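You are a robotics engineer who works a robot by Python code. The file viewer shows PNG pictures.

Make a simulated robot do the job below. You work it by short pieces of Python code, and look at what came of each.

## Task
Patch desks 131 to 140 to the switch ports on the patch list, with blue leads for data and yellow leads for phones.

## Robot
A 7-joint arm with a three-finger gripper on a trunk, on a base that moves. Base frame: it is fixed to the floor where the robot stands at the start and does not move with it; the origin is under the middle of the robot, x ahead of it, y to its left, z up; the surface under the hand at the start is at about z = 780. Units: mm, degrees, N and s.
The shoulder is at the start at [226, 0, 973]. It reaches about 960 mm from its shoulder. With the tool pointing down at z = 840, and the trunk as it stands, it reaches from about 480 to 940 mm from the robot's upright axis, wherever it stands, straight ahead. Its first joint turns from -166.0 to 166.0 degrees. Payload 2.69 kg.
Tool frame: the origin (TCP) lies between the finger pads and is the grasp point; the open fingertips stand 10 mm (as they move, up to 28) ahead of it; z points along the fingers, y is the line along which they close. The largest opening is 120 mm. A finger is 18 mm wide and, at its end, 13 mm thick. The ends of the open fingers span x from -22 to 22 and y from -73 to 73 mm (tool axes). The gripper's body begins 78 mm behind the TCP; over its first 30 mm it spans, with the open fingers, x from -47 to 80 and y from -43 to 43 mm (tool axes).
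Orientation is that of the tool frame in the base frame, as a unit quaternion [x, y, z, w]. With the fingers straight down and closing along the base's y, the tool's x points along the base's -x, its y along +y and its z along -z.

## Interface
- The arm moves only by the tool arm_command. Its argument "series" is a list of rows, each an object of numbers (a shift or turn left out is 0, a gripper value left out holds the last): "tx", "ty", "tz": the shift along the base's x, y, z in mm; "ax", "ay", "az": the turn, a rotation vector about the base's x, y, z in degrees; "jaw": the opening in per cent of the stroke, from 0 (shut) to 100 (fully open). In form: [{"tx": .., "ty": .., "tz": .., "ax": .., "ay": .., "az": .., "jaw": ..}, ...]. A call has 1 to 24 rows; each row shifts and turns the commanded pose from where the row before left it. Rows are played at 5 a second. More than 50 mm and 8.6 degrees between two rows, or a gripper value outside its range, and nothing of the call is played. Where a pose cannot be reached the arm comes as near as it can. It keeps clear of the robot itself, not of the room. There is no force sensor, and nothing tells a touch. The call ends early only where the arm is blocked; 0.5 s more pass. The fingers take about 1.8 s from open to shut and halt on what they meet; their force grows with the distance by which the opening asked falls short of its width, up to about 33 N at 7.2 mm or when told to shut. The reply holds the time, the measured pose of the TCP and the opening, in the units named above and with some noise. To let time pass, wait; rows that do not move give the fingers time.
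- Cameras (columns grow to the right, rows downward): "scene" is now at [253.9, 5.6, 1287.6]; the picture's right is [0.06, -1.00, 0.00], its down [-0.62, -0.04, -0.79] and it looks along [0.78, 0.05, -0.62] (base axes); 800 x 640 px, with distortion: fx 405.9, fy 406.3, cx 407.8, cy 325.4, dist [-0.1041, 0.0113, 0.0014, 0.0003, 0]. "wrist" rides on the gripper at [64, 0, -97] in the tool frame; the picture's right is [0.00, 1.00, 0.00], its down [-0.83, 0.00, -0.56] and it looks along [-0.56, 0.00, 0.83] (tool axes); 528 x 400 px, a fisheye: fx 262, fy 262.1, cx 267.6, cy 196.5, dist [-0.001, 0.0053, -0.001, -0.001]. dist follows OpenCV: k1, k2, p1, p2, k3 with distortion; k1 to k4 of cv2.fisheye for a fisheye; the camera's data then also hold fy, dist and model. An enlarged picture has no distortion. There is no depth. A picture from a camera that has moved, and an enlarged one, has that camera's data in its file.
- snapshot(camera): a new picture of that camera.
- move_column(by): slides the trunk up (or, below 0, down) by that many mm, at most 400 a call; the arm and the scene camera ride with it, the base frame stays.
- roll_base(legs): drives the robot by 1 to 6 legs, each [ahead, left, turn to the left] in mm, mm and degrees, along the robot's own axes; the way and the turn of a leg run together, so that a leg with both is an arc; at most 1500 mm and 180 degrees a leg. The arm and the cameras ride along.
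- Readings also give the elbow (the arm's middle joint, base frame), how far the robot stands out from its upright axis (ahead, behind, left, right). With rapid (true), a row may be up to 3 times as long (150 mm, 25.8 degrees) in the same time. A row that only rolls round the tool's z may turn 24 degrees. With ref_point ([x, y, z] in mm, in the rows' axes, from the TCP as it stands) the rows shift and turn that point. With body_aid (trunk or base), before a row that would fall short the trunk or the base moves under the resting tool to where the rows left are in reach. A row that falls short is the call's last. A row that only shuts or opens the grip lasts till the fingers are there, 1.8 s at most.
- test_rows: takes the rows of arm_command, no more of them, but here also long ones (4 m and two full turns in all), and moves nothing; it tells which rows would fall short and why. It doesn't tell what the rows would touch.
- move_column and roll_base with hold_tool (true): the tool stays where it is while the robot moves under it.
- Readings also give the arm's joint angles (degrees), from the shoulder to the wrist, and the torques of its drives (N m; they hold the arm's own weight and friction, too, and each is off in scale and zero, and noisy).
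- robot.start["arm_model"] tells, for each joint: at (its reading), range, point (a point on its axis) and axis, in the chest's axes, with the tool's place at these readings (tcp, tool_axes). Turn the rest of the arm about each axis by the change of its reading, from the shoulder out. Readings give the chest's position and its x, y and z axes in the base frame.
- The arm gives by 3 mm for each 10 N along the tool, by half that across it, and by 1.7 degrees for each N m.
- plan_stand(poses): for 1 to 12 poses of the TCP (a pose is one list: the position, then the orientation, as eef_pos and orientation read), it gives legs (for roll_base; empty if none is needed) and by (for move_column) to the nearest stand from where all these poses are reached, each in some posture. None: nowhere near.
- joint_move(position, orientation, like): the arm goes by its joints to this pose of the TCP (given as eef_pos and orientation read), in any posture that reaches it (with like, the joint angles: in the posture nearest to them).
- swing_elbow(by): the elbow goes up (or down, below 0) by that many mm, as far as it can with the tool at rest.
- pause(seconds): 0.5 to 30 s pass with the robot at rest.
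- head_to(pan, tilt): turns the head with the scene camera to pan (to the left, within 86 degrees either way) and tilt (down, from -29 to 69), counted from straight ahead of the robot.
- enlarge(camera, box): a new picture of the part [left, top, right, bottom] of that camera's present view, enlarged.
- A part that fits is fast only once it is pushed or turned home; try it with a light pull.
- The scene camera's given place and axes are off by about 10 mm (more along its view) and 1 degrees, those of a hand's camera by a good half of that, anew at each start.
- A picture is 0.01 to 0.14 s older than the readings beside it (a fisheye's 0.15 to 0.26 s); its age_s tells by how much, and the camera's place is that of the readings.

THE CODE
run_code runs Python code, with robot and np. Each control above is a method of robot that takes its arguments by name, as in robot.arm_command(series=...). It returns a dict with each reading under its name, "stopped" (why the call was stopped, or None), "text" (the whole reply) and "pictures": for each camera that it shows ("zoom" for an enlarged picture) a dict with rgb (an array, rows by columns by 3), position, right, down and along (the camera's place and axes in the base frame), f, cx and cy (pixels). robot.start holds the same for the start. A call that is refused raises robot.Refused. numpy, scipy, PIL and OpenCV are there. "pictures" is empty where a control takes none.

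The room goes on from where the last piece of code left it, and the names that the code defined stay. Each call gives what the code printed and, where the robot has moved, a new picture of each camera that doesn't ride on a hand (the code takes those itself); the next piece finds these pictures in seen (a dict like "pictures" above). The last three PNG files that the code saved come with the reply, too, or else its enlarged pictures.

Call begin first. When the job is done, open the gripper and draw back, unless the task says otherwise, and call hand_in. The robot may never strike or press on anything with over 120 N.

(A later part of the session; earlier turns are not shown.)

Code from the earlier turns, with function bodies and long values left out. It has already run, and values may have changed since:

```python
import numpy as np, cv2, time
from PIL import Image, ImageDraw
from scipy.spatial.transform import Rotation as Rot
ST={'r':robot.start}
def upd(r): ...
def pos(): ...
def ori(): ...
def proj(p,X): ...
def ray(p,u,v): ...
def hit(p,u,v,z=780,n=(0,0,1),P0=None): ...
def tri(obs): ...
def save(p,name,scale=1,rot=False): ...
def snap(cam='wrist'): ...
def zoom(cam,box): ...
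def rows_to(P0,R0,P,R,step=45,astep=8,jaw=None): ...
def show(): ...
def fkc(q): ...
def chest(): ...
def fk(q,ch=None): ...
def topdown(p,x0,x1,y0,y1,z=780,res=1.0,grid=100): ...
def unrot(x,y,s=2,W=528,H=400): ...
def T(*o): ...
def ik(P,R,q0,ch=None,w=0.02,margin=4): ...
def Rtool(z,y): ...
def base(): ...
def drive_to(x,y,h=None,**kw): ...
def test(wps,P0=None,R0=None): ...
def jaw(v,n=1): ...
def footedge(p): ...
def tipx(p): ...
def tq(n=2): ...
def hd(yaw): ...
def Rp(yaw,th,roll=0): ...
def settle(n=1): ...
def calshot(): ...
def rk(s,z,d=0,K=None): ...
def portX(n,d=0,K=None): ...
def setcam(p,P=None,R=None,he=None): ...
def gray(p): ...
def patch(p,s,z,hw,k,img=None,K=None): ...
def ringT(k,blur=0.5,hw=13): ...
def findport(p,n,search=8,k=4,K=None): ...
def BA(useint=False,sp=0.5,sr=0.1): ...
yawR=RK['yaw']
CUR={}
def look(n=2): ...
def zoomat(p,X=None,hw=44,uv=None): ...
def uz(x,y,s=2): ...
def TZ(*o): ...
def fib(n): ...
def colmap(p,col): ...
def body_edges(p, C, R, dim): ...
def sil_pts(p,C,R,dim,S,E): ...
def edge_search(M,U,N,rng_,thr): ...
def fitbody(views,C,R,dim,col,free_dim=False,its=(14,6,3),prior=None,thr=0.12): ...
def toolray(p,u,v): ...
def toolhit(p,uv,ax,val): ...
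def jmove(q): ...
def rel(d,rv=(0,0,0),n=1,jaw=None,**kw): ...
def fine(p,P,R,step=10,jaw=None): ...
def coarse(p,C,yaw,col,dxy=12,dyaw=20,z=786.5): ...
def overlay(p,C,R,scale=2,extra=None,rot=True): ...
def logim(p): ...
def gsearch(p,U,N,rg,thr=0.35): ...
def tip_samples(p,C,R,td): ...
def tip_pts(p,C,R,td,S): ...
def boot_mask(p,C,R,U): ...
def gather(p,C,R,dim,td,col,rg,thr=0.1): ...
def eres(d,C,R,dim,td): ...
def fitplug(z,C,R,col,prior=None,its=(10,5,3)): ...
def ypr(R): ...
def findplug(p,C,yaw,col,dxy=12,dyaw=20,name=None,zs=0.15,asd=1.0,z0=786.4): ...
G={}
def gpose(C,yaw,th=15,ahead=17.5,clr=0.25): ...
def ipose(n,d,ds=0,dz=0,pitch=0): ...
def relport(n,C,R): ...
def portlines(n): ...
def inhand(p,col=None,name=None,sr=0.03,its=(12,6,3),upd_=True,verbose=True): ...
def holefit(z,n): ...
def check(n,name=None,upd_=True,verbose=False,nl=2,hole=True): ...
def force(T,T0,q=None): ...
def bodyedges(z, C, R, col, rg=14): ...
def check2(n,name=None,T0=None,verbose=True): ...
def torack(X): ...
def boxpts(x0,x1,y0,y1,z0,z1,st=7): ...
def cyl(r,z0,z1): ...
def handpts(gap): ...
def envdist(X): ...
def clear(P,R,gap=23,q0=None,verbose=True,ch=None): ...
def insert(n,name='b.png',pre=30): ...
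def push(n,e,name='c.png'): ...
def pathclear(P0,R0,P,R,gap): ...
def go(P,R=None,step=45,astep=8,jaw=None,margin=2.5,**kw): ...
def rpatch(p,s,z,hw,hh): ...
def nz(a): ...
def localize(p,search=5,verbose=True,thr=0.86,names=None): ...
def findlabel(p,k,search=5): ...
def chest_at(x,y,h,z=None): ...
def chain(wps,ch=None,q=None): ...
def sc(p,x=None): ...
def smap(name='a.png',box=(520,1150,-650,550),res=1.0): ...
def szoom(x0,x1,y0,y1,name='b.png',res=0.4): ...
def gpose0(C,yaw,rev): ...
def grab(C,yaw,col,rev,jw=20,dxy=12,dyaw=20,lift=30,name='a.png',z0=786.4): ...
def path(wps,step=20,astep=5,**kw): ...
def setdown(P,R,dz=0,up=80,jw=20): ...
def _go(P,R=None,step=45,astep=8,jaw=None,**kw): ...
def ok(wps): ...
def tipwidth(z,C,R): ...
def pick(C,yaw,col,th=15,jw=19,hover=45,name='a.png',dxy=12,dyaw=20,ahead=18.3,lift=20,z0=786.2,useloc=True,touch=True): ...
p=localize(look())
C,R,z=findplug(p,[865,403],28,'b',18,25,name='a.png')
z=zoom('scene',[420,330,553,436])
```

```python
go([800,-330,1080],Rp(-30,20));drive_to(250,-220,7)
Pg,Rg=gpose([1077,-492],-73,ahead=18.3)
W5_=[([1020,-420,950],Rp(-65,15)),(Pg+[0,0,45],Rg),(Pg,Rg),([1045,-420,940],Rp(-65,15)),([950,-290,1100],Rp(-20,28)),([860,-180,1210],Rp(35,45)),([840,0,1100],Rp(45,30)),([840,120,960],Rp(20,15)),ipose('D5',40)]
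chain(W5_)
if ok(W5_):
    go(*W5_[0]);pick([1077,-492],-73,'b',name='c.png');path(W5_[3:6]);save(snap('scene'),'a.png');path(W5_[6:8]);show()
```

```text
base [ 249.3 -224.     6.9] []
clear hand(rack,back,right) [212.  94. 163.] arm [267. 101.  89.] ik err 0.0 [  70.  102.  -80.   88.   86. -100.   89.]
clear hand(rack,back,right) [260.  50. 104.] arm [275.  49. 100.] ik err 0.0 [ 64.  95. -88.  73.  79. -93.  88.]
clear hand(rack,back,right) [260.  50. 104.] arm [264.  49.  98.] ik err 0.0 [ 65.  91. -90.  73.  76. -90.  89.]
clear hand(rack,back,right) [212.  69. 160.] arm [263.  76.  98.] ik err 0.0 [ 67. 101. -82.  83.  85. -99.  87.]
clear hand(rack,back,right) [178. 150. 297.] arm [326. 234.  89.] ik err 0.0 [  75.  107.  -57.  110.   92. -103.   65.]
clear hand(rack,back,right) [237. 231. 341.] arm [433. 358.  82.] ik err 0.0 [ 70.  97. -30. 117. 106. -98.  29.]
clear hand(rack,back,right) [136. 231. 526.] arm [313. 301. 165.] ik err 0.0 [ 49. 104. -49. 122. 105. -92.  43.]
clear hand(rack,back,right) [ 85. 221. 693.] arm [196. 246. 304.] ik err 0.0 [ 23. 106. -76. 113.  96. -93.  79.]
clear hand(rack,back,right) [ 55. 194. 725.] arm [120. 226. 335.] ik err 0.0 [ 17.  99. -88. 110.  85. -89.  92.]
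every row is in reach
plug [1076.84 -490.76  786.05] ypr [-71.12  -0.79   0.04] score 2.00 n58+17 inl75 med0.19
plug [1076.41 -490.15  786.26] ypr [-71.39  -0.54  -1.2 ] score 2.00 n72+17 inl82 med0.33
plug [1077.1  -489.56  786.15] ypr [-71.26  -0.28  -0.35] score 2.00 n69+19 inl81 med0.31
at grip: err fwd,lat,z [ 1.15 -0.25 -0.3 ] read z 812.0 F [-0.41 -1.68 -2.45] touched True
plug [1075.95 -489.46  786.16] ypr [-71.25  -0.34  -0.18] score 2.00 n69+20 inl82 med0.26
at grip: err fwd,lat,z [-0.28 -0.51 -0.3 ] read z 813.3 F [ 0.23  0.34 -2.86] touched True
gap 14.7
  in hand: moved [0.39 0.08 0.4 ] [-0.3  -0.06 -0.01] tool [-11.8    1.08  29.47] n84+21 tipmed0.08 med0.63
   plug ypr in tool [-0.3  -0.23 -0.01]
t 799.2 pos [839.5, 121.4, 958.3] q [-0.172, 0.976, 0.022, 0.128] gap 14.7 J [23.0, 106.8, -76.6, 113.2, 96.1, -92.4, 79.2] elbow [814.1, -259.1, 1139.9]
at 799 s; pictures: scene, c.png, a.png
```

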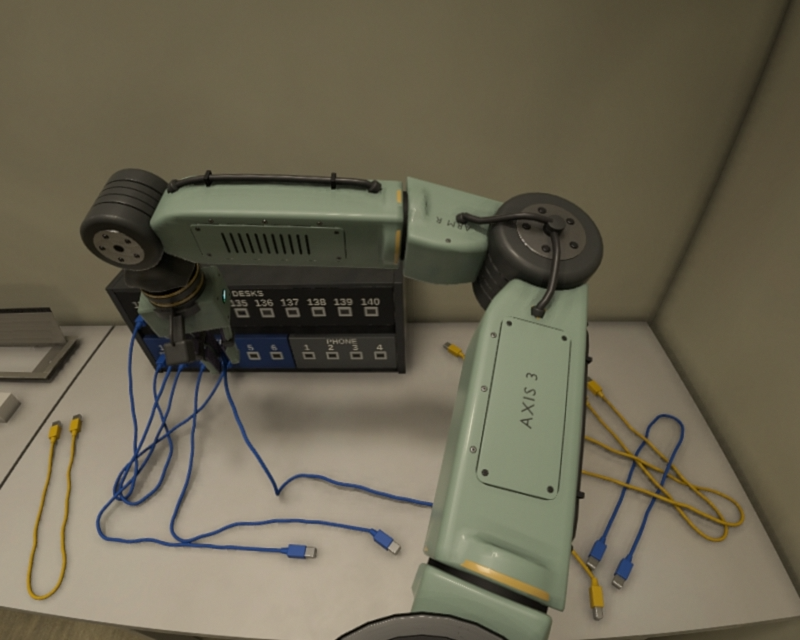

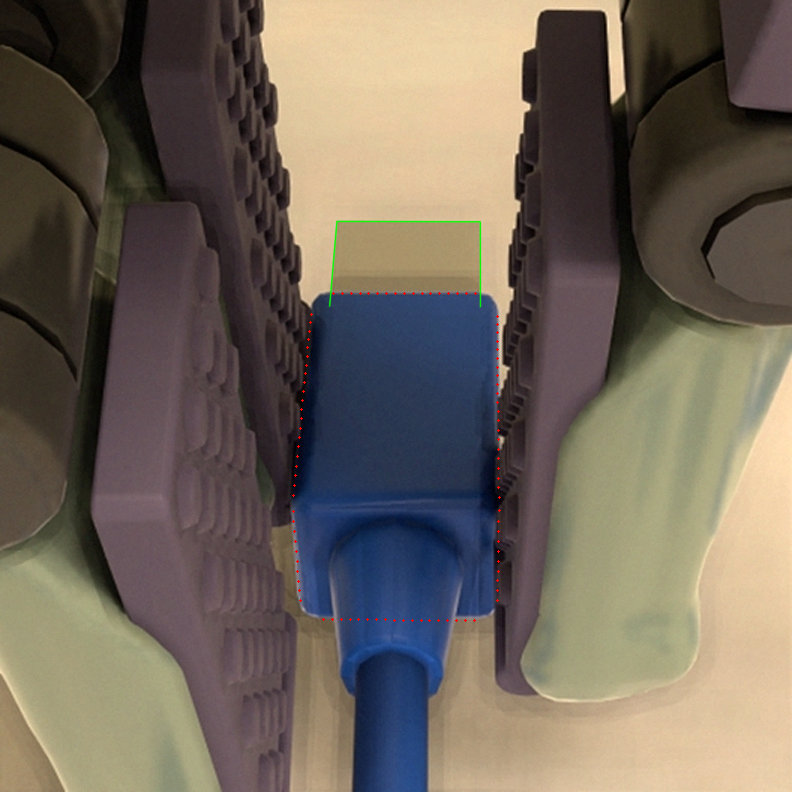

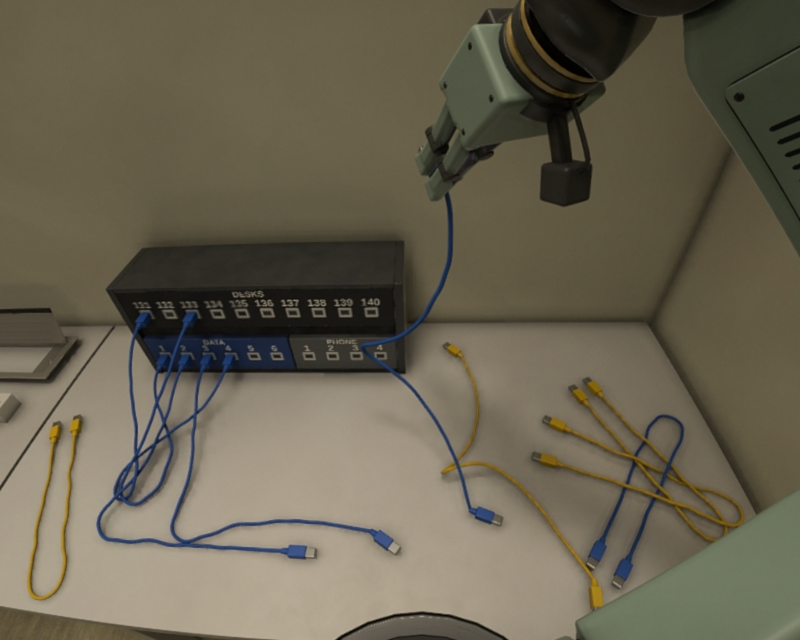

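```python
go(*ipose('D5',45),step=20)
if insert('D5',name='a.png'):
    go([800,-50,1050],Rp(5,20));go([900,-400,1100],Rp(0,25));S=smap('a.png');szoom(580,1150,-650,50,'b.png',0.55)
```

```text
in hand: moved [ 0.03 -0.12  0.01] [-0.36 -0.01  0.01] tool [-11.82   0.96  29.46] n83+16 tipmed0.21 med0.57
D5 d,s,z [29.01 -0.46  0.64] ypr [-0.57 -0.24  0.28] tool [-11.82   0.96  29.46] np 14 hole [nan nan nan] T [ 1.46 26.13  8.09 -0.99 -0.55 -0.02]
D5 d,s,z [ 6.18 -0.7  -0.58] ypr [ 0.02 -0.1   0.26] tool [-11.83   0.95  29.46] np 13 hole [ 0.24 -0.4   0.2 ] T [ 1.54 26.96  8.23 -1.13 -0.59 -0.02]
D5 d,s,z [1.91 0.54 0.04] ypr [-0.04 -0.19 -0.26] tool [-11.82   0.92  29.48] np 13 hole [ 0.27 -0.4   0.17] T [ 1.41 27.08  8.24 -1.2  -0.56 -0.03]
D5 d,s,z [ 1.86 -0.42 -0.02] ypr [ 0.1  -0.16 -0.26] tool [-11.83   0.93  29.48] np 13 hole [ 0.25 -0.42  0.15] T [ 1.52 27.3   8.36 -1.25 -0.58 -0.01]
D5 d,s,z [ 0.85  0.53 -0.07] ypr [-0.03 -0.19 -0.27] tool [-11.83   0.92  29.49] np 13 hole [ 0.28 -0.4   0.19] T [ 1.34 27.23  8.14 -1.25 -0.58  0.01]
D5 d,s,z [ 0.8  -0.46 -0.09] ypr [ 0.02 -0.16 -0.26] tool [-11.84   0.95  29.49] np 13 hole [ 0.26 -0.43  0.21] T [ 1.29 27.12  8.25 -1.18 -0.56 -0.01]
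D5 d,s,z [ 1.81  0.5  -0.11] ypr [-0.03 -0.22 -0.27] tool [-11.83   0.91  29.5 ] np 13 hole [ 0.27 -0.39  0.14] T [ 1.58 26.9   8.41 -1.1  -0.57 -0.02]
D5 d,s,z [ 1.8  -0.45 -0.17] ypr [ 0.06 -0.17 -0.27] tool [-11.84   0.96  29.5 ] np 13 hole [ 0.25 -0.43  0.13] T [ 1.3  27.08  8.09 -1.24 -0.56 -0.05]
D5 d,s,z [ 0.15 -0.2  -0.07] ypr [ 0.07 -0.16 -0.25] slip [-0.02  0.36] np 13 F [0.02 0.11 0.24]
D5 d,s,z [-2.73  0.1   0.13] ypr [ 0.13  0.04 -0.22] slip [0.22 0.31] np 13 F [ 1.02 -0.23 -2.65]
D5 d,s,z [-4.1   0.24  0.19] ypr [ 0.13  0.33 -0.25] slip [0.27 0.3 ] np 13 F [ 3.06  0.35 -0.7 ]
D5 d,s,z [-6.56  0.15  0.18] ypr [ 0.26  0.38 -0.14] slip [0.22 0.31] np 13 F [ 3.52 -1.57 -0.1 ]
D5 d,s,z [-7.92  0.22  0.19] ypr [ 0.25  0.51 -0.17] slip [0.2  0.31] np 13 F [ 7.44 -0.54 -1.49]
D5 d,s,z [-9.1   0.31  0.16] ypr [ 0.3   0.74 -0.22] slip [0.22 0.32] np 12 F [11.03  0.47 -1.66]
D5 d,s,z [-13.12   0.58   0.13] ypr [ 0.3   0.58 -0.22] slip [0.28 0.31] np 11 F [ 8.56  0.25 -1.33]
D5 d,s,z [-13.15   0.57   0.12] ypr [ 0.18  0.78 -0.38] slip [0.25 0.34] np 11 F [12.15  3.14 -2.1 ]
D5 d,s,z [-13.2    0.56   0.2 ] ypr [ 0.12  0.06 -0.21] slip [0.32 0.44] np 11 F [-2.76 -0.39  0.7 ]
SEATED D5 depth 13.15 pull 2.8 N
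at 836 s; pictures: scene, c.png, a.png, b.png
```

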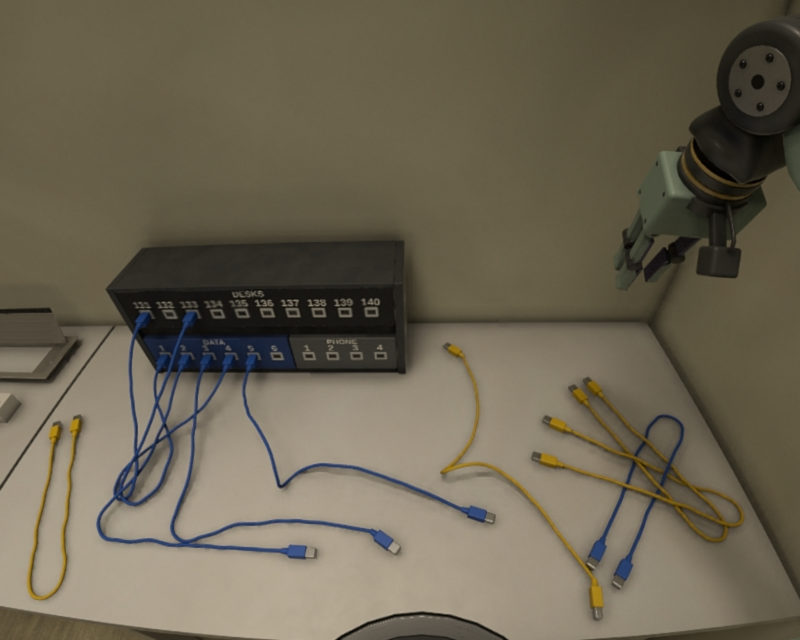

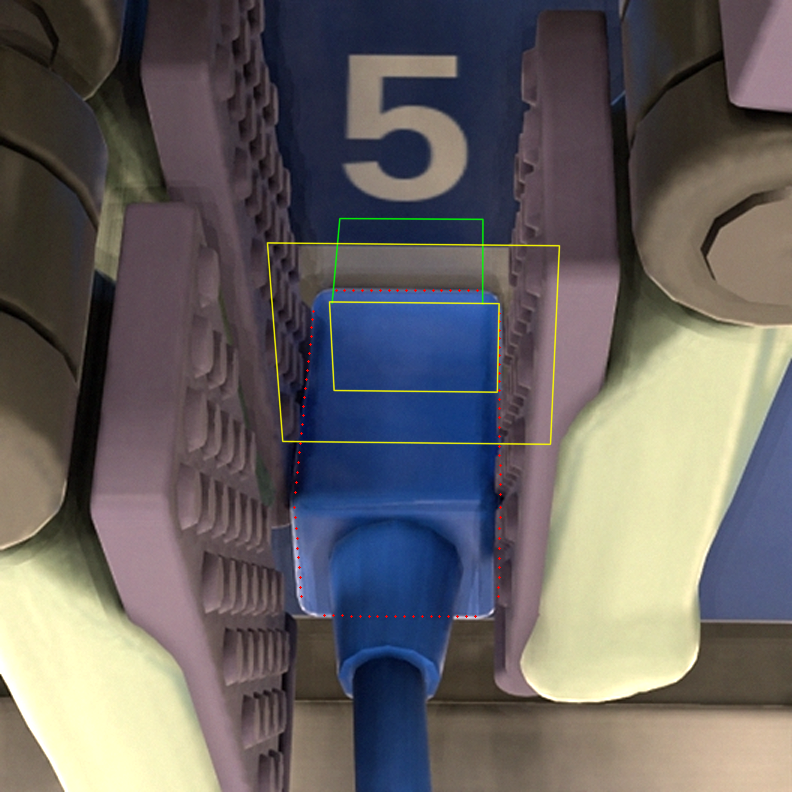

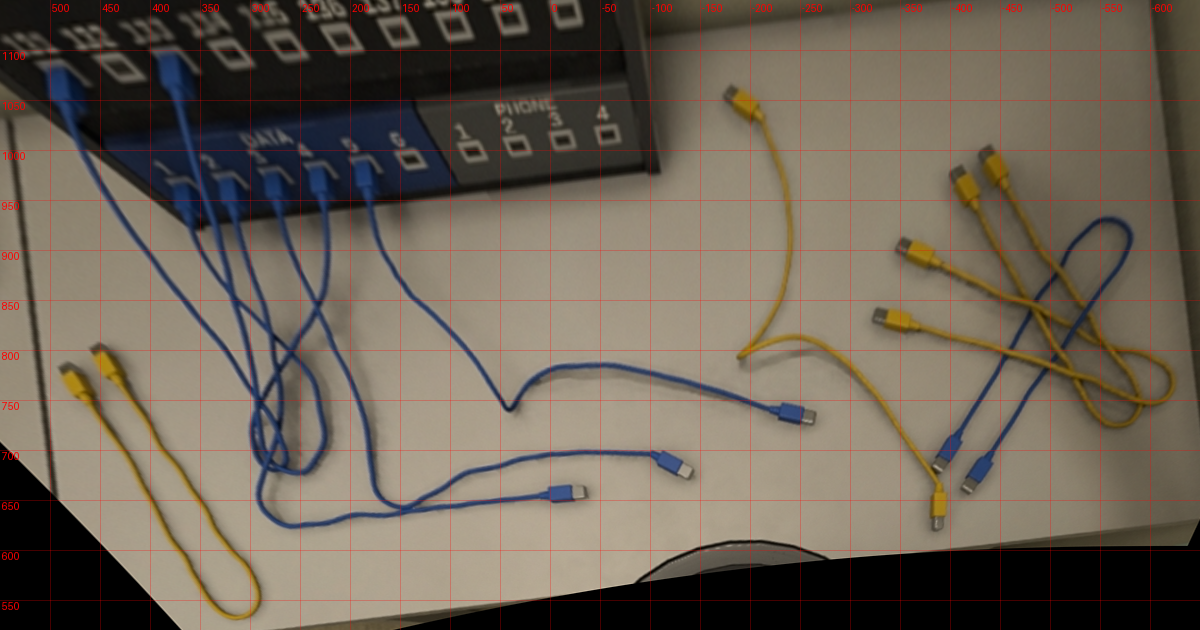

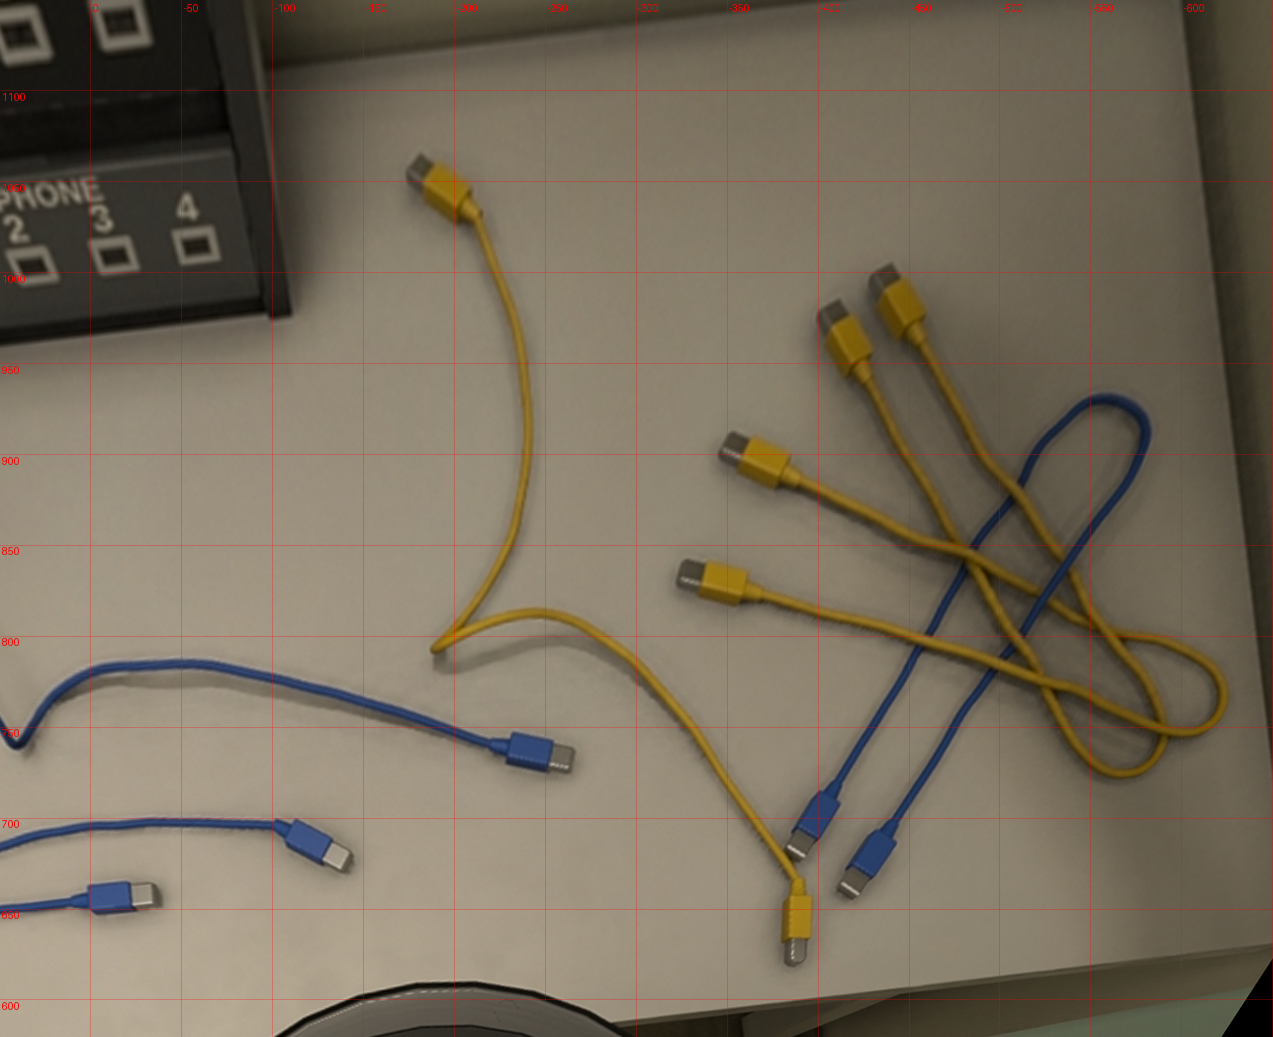

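```python
drive_to(190,-200,7)
zs=szoom(1000,1100,-250,-140,'b.png',0.2) if smap('a.png') else None
s_,C,yaw=coarse(zs,[1045,-197],55,'y',12,20);print(s_,C,yaw)
Pg,Rg=gpose(C,yaw,ahead=18.3)
W6_=[([980,-280,980],Rp(yaw,15)),(Pg+[0,0,45],Rg),(Pg,Rg),([980,-260,950],Rp(45,15)),([870,-270,1150],Rp(30,35)),([800,-330,1350],Rp(20,65)),([780,-350,1460],Rp(15,78))]
chain(W6_)
if ok(W6_):
    go(*W6_[0]);pick(C,yaw,'y',name='c.png');path(W6_[3:],step=18);upd(robot.pause(seconds=2))
```

```text
base [ 189.2 -196.1    7. ] []
1.5310345 [1039.67 -196.33  786.5 ] 51.0
clear hand(rack,back,right) [132. 125. 248.] arm [261. 148. 133.] ik err 0.0 [ 65.  94. -68.  84.  98. -99. -21.]
clear hand(rack,back,right) [ 69.  67. 310.] arm [127.  91. 163.] ik err 0.0 [ 56.  86. -77.  83.  89. -88. -18.]
clear hand(rack,back,right) [ 69.  67. 310.] arm [105.  91. 162.] ik err 0.0 [ 57.  82. -80.  83.  86. -85. -19.]
clear hand(rack,back,right) [112. 124. 275.] arm [224. 150. 132.] ik err 0.0 [ 65.  92. -70.  89.  95. -96. -12.]
clear hand(rack,back,right) [221. 236. 270.] arm [429. 336.  98.] ik err 0.0 [ 80.  98. -45. 105. 106. -96.  11.]
clear hand(rack,back,right) [425. 311. 224.] arm [585. 497.  95.] ik err 0.0 [ 89. 101. -23. 100. 105. -88.  15.]
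clear hand(rack,back,right) [531. 335. 219.] arm [596. 539. 110.] ik err 0.0 [ 90. 108. -17.  90. 101. -83.  15.]
every row is in reach
plug [1042.39 -196.87  786.09] ypr [53.08  0.43 -0.54] score 1.95 n57+20 inl76 med0.22
plug [1042.01 -195.62  786.19] ypr [53.23  0.3  -0.1 ] score 1.99 n71+21 inl87 med0.25
plug [1041.83 -197.82  786.17] ypr [54.58  0.89  0.19] score 1.97 n71+21 inl77 med0.30
at grip: err fwd,lat,z [ 1.94  0.72 -0.3 ] read z 811.6 F [-1.03 -0.58 -2.77] touched True
plug [1041.12 -198.77  786.16] ypr [55.9   0.92 -0.06] score 1.93 n70+21 inl77 med0.34
at grip: err fwd,lat,z [ 0.1   1.05 -0.3 ] read z 812.4 F [-0.68 -0.26 -2.51] touched True
gap 14.9
  in hand: moved [0.13 0.12 0.15] [-0.58  0.17  0.01] tool [-11.06   1.12  29.55] n83+21 tipmed0.10 med0.34
   plug ypr in tool [-0.58  0.63  0.  ]
at 868 s; pictures: scene, a.png, b.png, c.png
```

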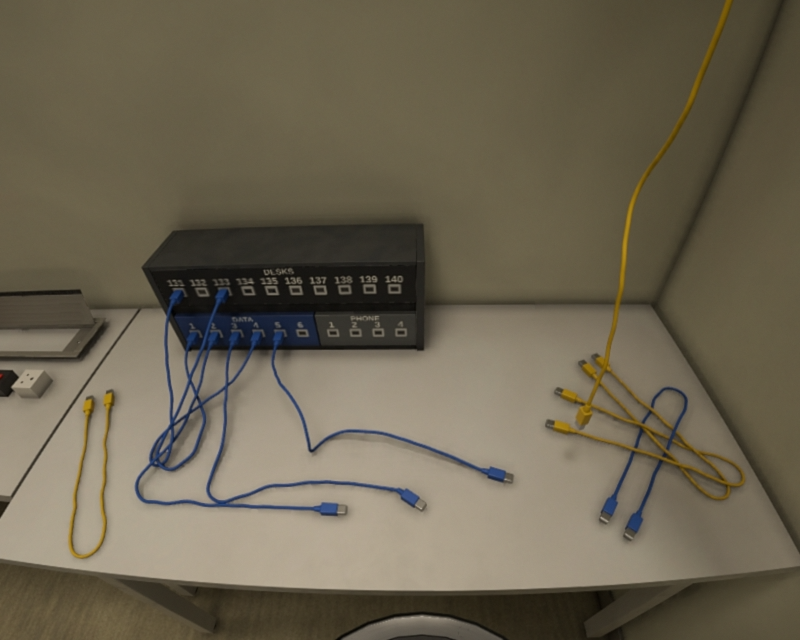

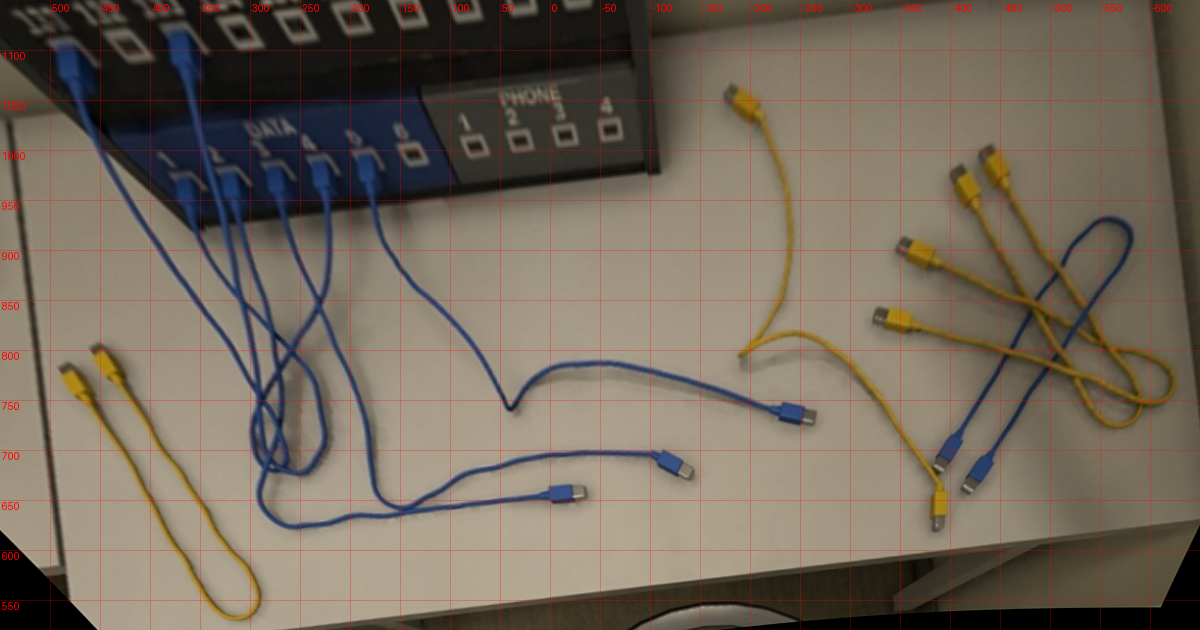

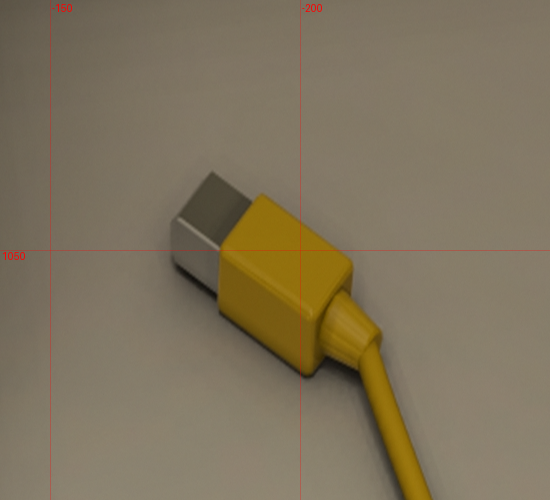

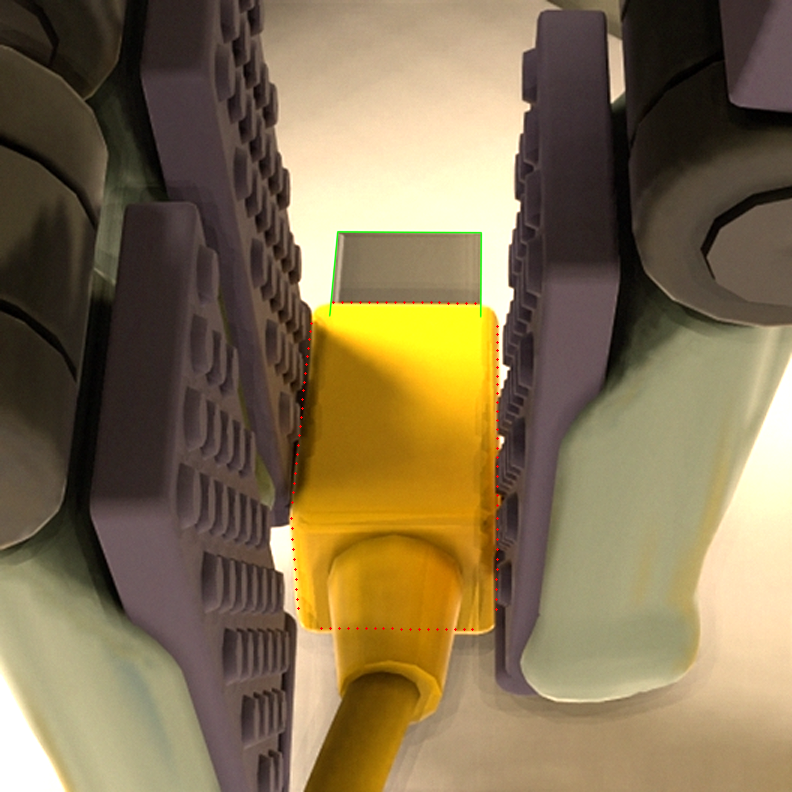

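```python
go([770,-330,1478],Rp(15,80),step=15)
drive_to(70,-170,7);go([650,-300,1475],Rp(12,80),step=15);upd(robot.pause(seconds=3));show()
S=sc(snap('scene'));uv=proj(S,pos()+[15,0,-610])[0];a=zoom('scene',[uv[0]-80,uv[1]-64,uv[0]+80,uv[1]+64]);save(a,'a.png')
```

```text
base [  69.  -170.9    6.9] []
t 875.9 pos [650.1, -300.2, 1474.9] q [-0.082, 0.762, 0.069, 0.639] gap 14.9 J [93.5, 110.8, -17.2, 93.6, 101.3, -78.7, 20.8] elbow [322.4, -465.9, 1184.9]
at 876 s; pictures: scene, a.png
```

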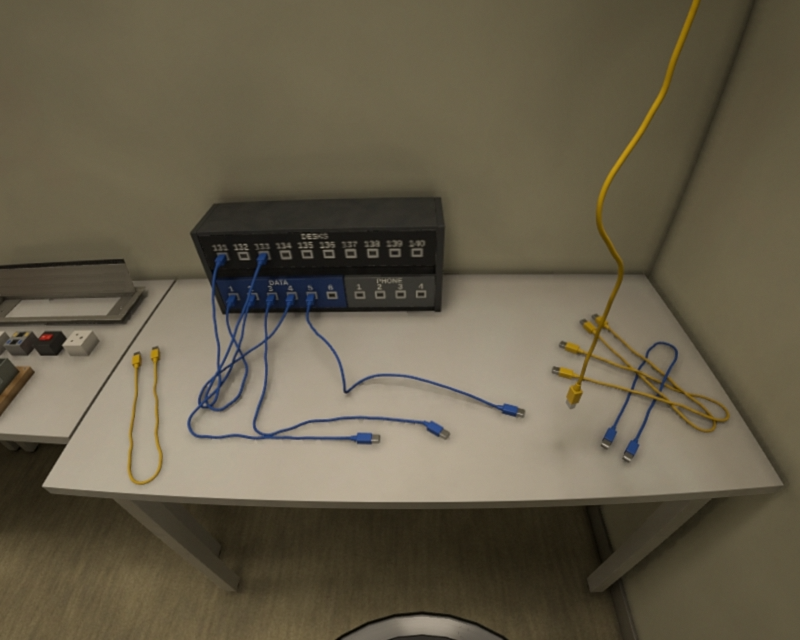

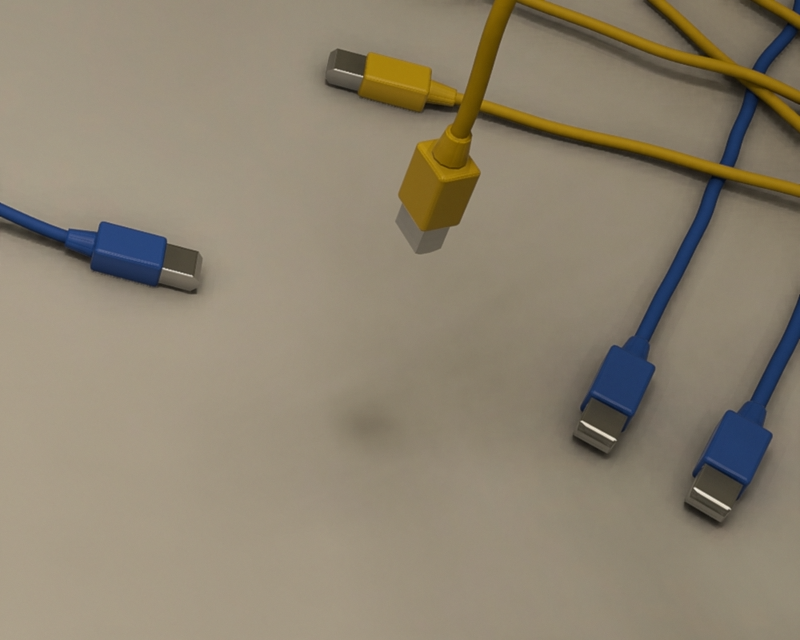

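```python
az=sc(a);im=Image.fromarray(a['rgb'][110:280,350:520]).resize((850,850),Image.BICUBIC);im=Image.fromarray(np.clip(np.array(im)*1.8,0,255).astype(np.uint8));im.save('a.png')
print(hit(az,367,425,780))
X0=hit(az,367,425,780)
for z_ in(850,860,870,880): print(z_,hit(az,440,185,z_))
for nm,uv in dict(l=(417,143),m=(437,180),r=(479,173)).items(): print(nm,hit(az,*uv,875))
```

```text
[ 679.99 -317.7   780.  ]
850 [ 726.58 -331.01  850.  ]
860 [ 718.29 -326.94  860.  ]
870 [ 709.99 -322.86  870.  ]
880 [ 701.7  -318.79  880.  ]
l [ 721.9  -316.69  875.  ]
m [ 707.71 -320.26  875.  ]
r [ 711.98 -333.55  875.  ]
at 876 s; pictures: a.png
```

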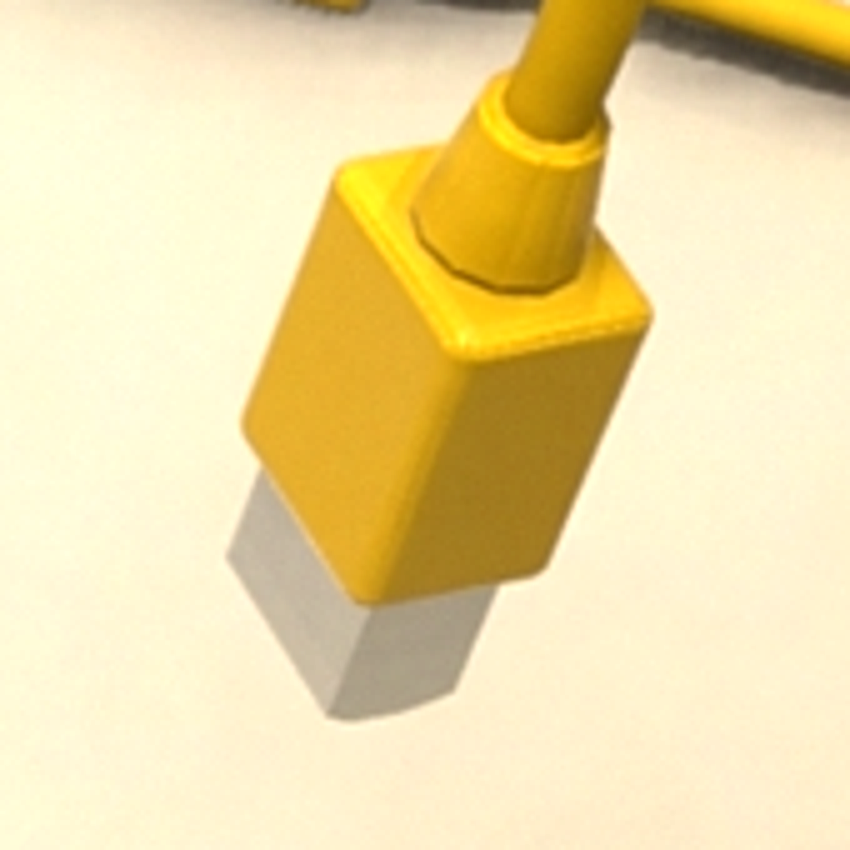

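```python
LAY=[([625,-305,1470],Rp(-70,78)),([612,-305,1415],Rp(-70,76)),([690,-280,1345],Rp(-68,68)),([810,-230,1210],Rp(-45,50)),([860,-140,1070],Rp(-10,25)),([870,-85,930],Rp(7,15))]
chain(LAY)
if ok(LAY):
    go(*LAY[0],step=15,astep=4);upd(robot.pause(seconds=3));show()
    S=sc(snap('scene'));uv=proj(S,pos()+[25,-20,-600])[0];a=zoom('scene',[uv[0]-67,uv[1]-53,uv[0]+67,uv[1]+53]);save(a,'a.png')
```

```text
clear hand(rack,back,right) [575. 483. 322.] arm [626. 571. 196.] ik err 112.9 [  93.  123.  -31.  109.   50. -114.   60.]
clear hand(rack,back,right) [548. 496. 323.] arm [618. 592. 200.] ik err 101.9 [ 102.  123.  -30.  117.   62. -114.   71.]
clear hand(rack,back,right) [455. 414. 338.] arm [534. 504. 195.] ik err 99.6 [  88.  123.  -44.  114.   64. -114.   81.]
clear hand(rack,back,right) [266. 280. 370.] arm [425. 377. 226.] ik err 0.0 [  62.  119.  -60.  101.   73. -114.   84.]
clear hand(rack,back,right) [112. 223. 451.] arm [317. 301. 221.] ik err 0.0 [  53.  102.  -63.   96.   83. -103.   59.]
clear hand(rack,back,right) [ 77. 216. 497.] arm [187. 250. 235.] ik err 0.0 [ 48.  91. -72.  96.  82. -97.  46.]
would fall short: row 1, 2, 3, 4, 5 (row 1: the arm would meet the robot's body; short by 15.0 mm and 46.0 degrees; another posture of the arm reaches the last pose; with body_aid the robot looks for a place from which the rows are in reach)
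at 876 s; pictures: scene
```

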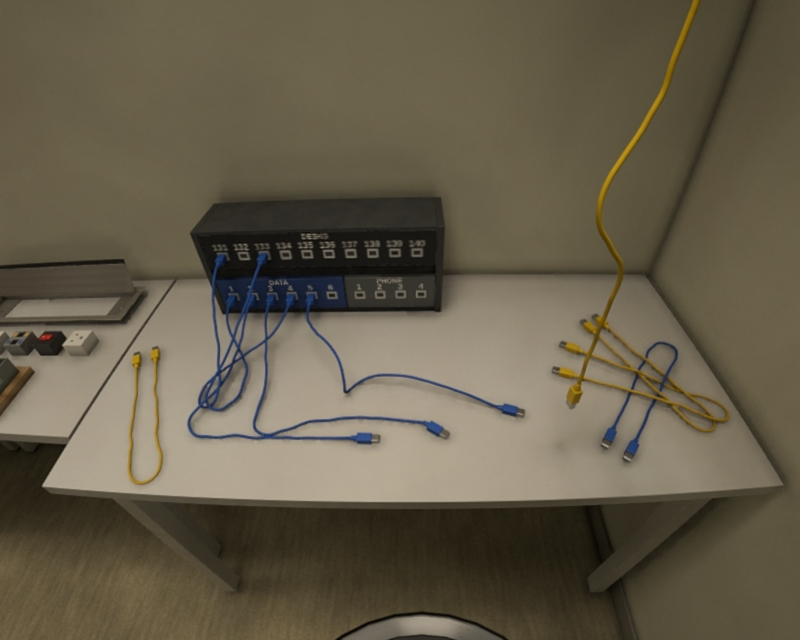

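```python
LAY=[([630,-320,1470],Rp(-28,82)),([612,-325,1415],Rp(-28,80)),([665,-260,1345],Rp(-28,72)),([770,-170,1200],Rp(-20,50)),([840,-100,1060],Rp(0,25)),([870,-82,930],Rp(7,15))]
chain(LAY)
if ok(LAY):
    path(LAY[:3],step=15,astep=4);upd(robot.pause(seconds=1));save(snap('scene'),'a.png');path(LAY[3:],step=18,astep=4);show()
    S=smap('b.png');uv=proj(S,[640,-320,786])[0];a=zoom('scene',[uv[0]-67,uv[1]-53,uv[0]+67,uv[1]+53]);save(a,'c.png')
```

```text
clear hand(rack,back,right) [595. 472. 303.] arm [713. 647. 203.] ik err 0.0 [103. 123. -20. 105.  76. -92.  51.]
clear hand(rack,back,right) [566. 490. 300.] arm [696. 665. 183.] ik err 0.0 [105. 117. -19. 115.  78. -95.  55.]
clear hand(rack,back,right) [461. 428. 358.] arm [619. 597. 198.] ik err 0.0 [ 99. 123. -28. 119.  82. -96.  68.]
clear hand(rack,back,right) [271. 311. 436.] arm [472. 459. 207.] ik err 0.0 [ 76. 123. -53. 115.  87. -93.  75.]
clear hand(rack,back,right) [121. 242. 490.] arm [320. 319. 220.] ik err 0.0 [ 57. 110. -69. 101.  94. -92.  56.]
clear hand(rack,back,right) [ 77. 216. 500.] arm [187. 250. 233.] ik err 0.0 [ 50. 100. -80.  96.  90. -88.  47.]
every row is in reach
t 891.6 pos [870.8, -81.3, 931.5] q [-0.059, 0.99, 0.007, 0.131] gap 14.9 J [48.7, 95.7, -75.4, 95.8, 86.0, -93.8, 46.9] elbow [583.7, -356.7, 1068.2]
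at 892 s; pictures: scene, a.png, b.png, c.png
```

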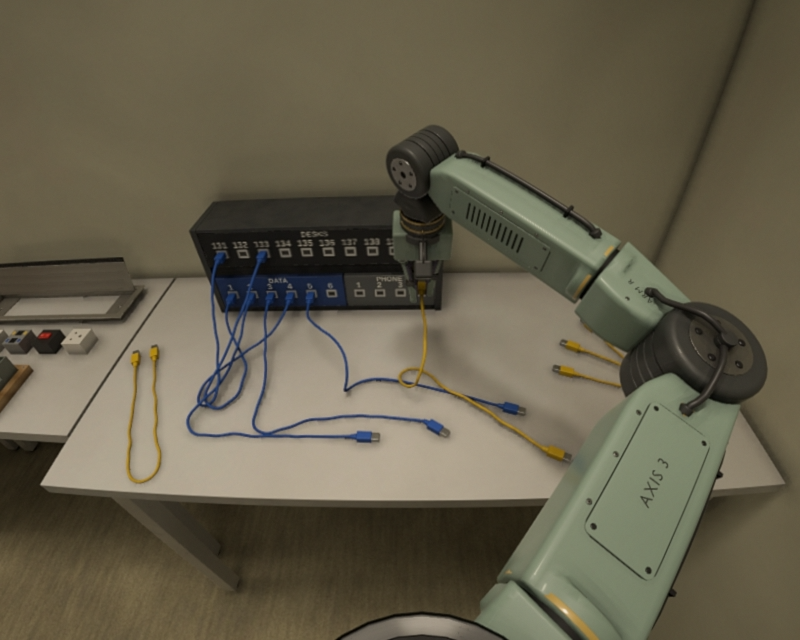

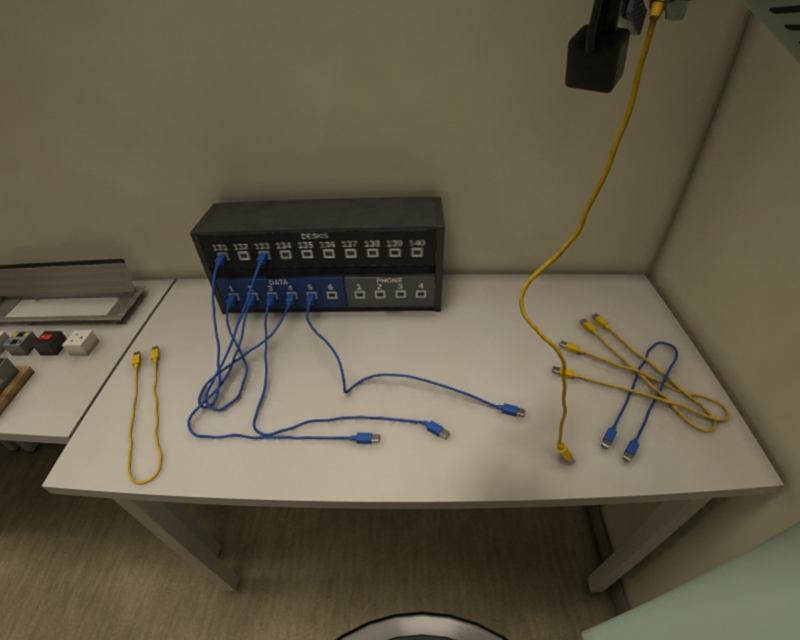

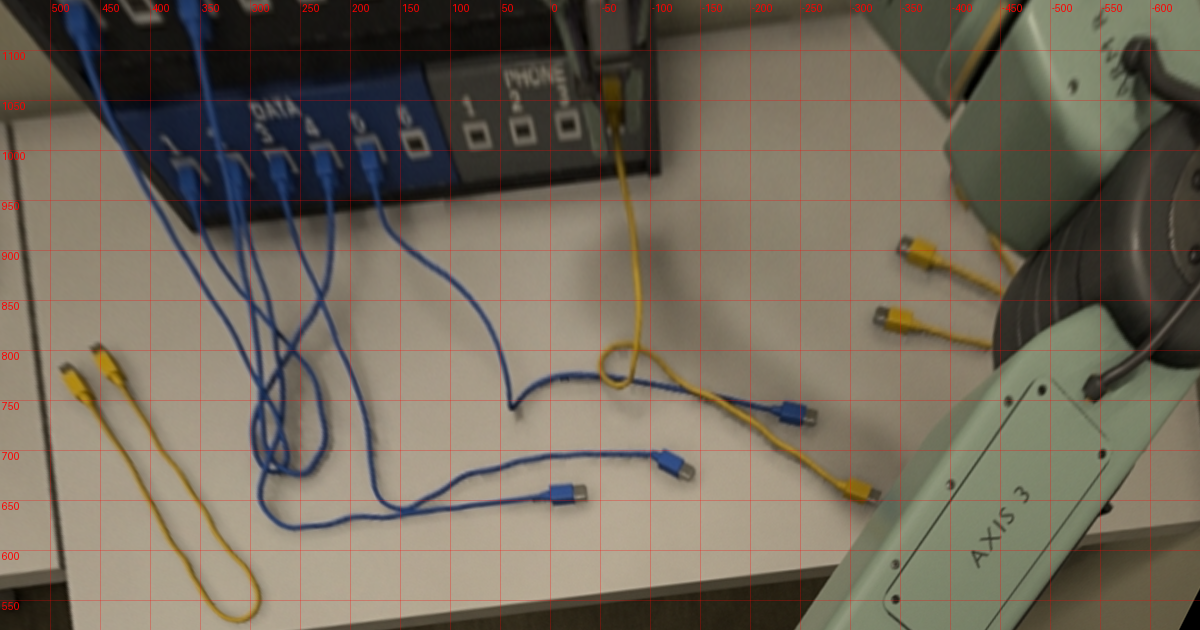

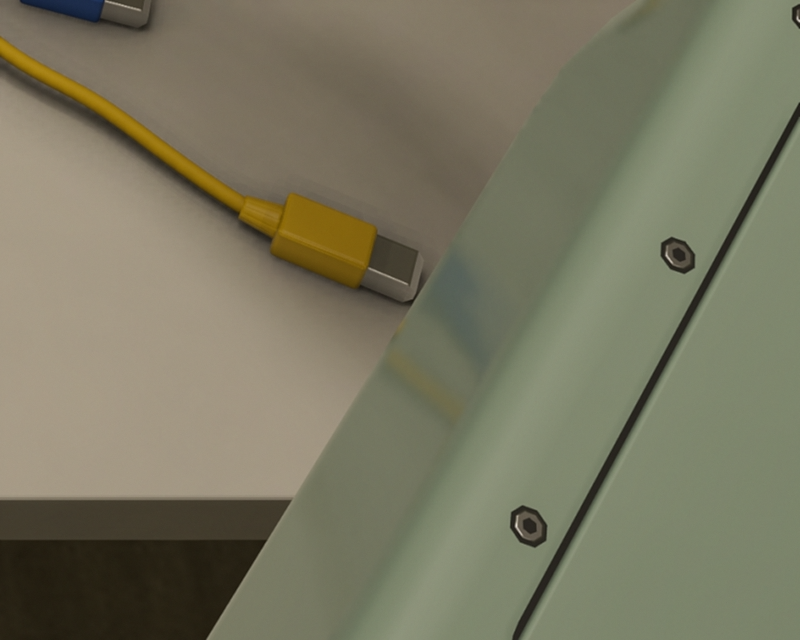

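```python
go(*ipose('P4',45),step=20)
if insert('P4',name='a.png'):
    go([840,-200,1050],Rp(5,20));drive_to(160,-230,7);go([880,-400,1120],Rp(0,25));S=smap('b.png')
```

```text
in hand: moved [-0.07 -0.29 -0.09] [-1.1  -0.67 -0.01] tool [-10.97   0.82  29.61] n84+14 tipmed0.09 med1.27
P4 d,s,z [28.38  1.98 -0.5 ] ypr [-0.86 -0.86 -0.04] tool [-10.97   0.82  29.61] np 6 hole [nan nan nan] T [ 1.4  29.82  8.46 -0.03 -0.43  0.35]
P4 d,s,z [ 6.38 -0.83 -0.54] ypr [ 1.16 -0.55  0.48] tool [-10.85   1.02  29.68] np 9 hole [ 0.4  -0.57  0.22] T [ 1.46 31.34  8.3   0.31 -0.39  0.4 ]
P4 d,s,z [2.41 0.   0.28] ypr [-0.43 -0.02 -0.23] tool [-10.83   1.04  29.7 ] np 7 hole [ 0.42 -0.57  0.11] T [ 1.54 31.61  8.23  0.38 -0.37  0.35]
P4 d,s,z [1.42 0.   0.21] ypr [-0.35 -0.04 -0.2 ] tool [-10.84   1.    29.71] np 7 hole [ 0.45 -0.6   0.07] T [ 1.3  31.63  8.16  0.18 -0.36  0.34]
P4 d,s,z [-0.1  0.3  0.2] ypr [-0.38 -0.04 -0.2 ] slip [-0.05  0.32] np 7 F [-0.06 -0.02  0.67]
P4 d,s,z [-1.92  0.1   0.55] ypr [-0.38  0.12 -0.27] slip [-0.04  0.33] np 7 F [ 0.59  0.1  -0.14]
P4 d,s,z [-3.88  0.24  0.31] ypr [-0.33  0.26 -0.19] slip [-0.04  0.39] np 7 F [3.52 0.23 0.19]
P4 d,s,z [-6.43  0.09  0.67] ypr [-0.41  0.19 -0.31] slip [-0.06  0.37] np 6 F [4.25 0.64 0.28]
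P4 d,s,z [-8.15  0.47  0.3 ] ypr [-0.34  0.54 -0.27] slip [-0.08  0.38] np 7 F [8.51 1.39 0.6 ]
P4 d,s,z [-11.52   0.55   0.31] ypr [-0.33  0.6  -0.24] slip [-0.14  0.36] np 7 F [9.55 0.99 0.76]
P4 d,s,z [-12.65   0.58   0.34] ypr [-0.33  0.49 -0.26] slip [-0.14  0.34] np 7 F [ 9.27  1.09 -0.71]
P4 d,s,z [-13.18   0.58   0.25] ypr [-0.27  0.75 -0.27] slip [-0.13  0.33] np 7 F [11.7   1.63  0.47]
P4 d,s,z [-13.14   0.52   0.37] ypr [-0.3   0.97 -0.34] slip [-0.12  0.35] np 7 F [15.05  1.88  0.6 ]
P4 d,s,z [-13.03   0.53   0.46] ypr [-0.24 -0.21 -0.16] slip [-0.15  0.34] np 7 F [-6.63 -2.01  2.05]
SEATED P4 depth 13.14 pull 6.6 N
base [ 163.2 -228.7    6.7] []
at 925 s; pictures: scene, a.png, c.png, b.png
```

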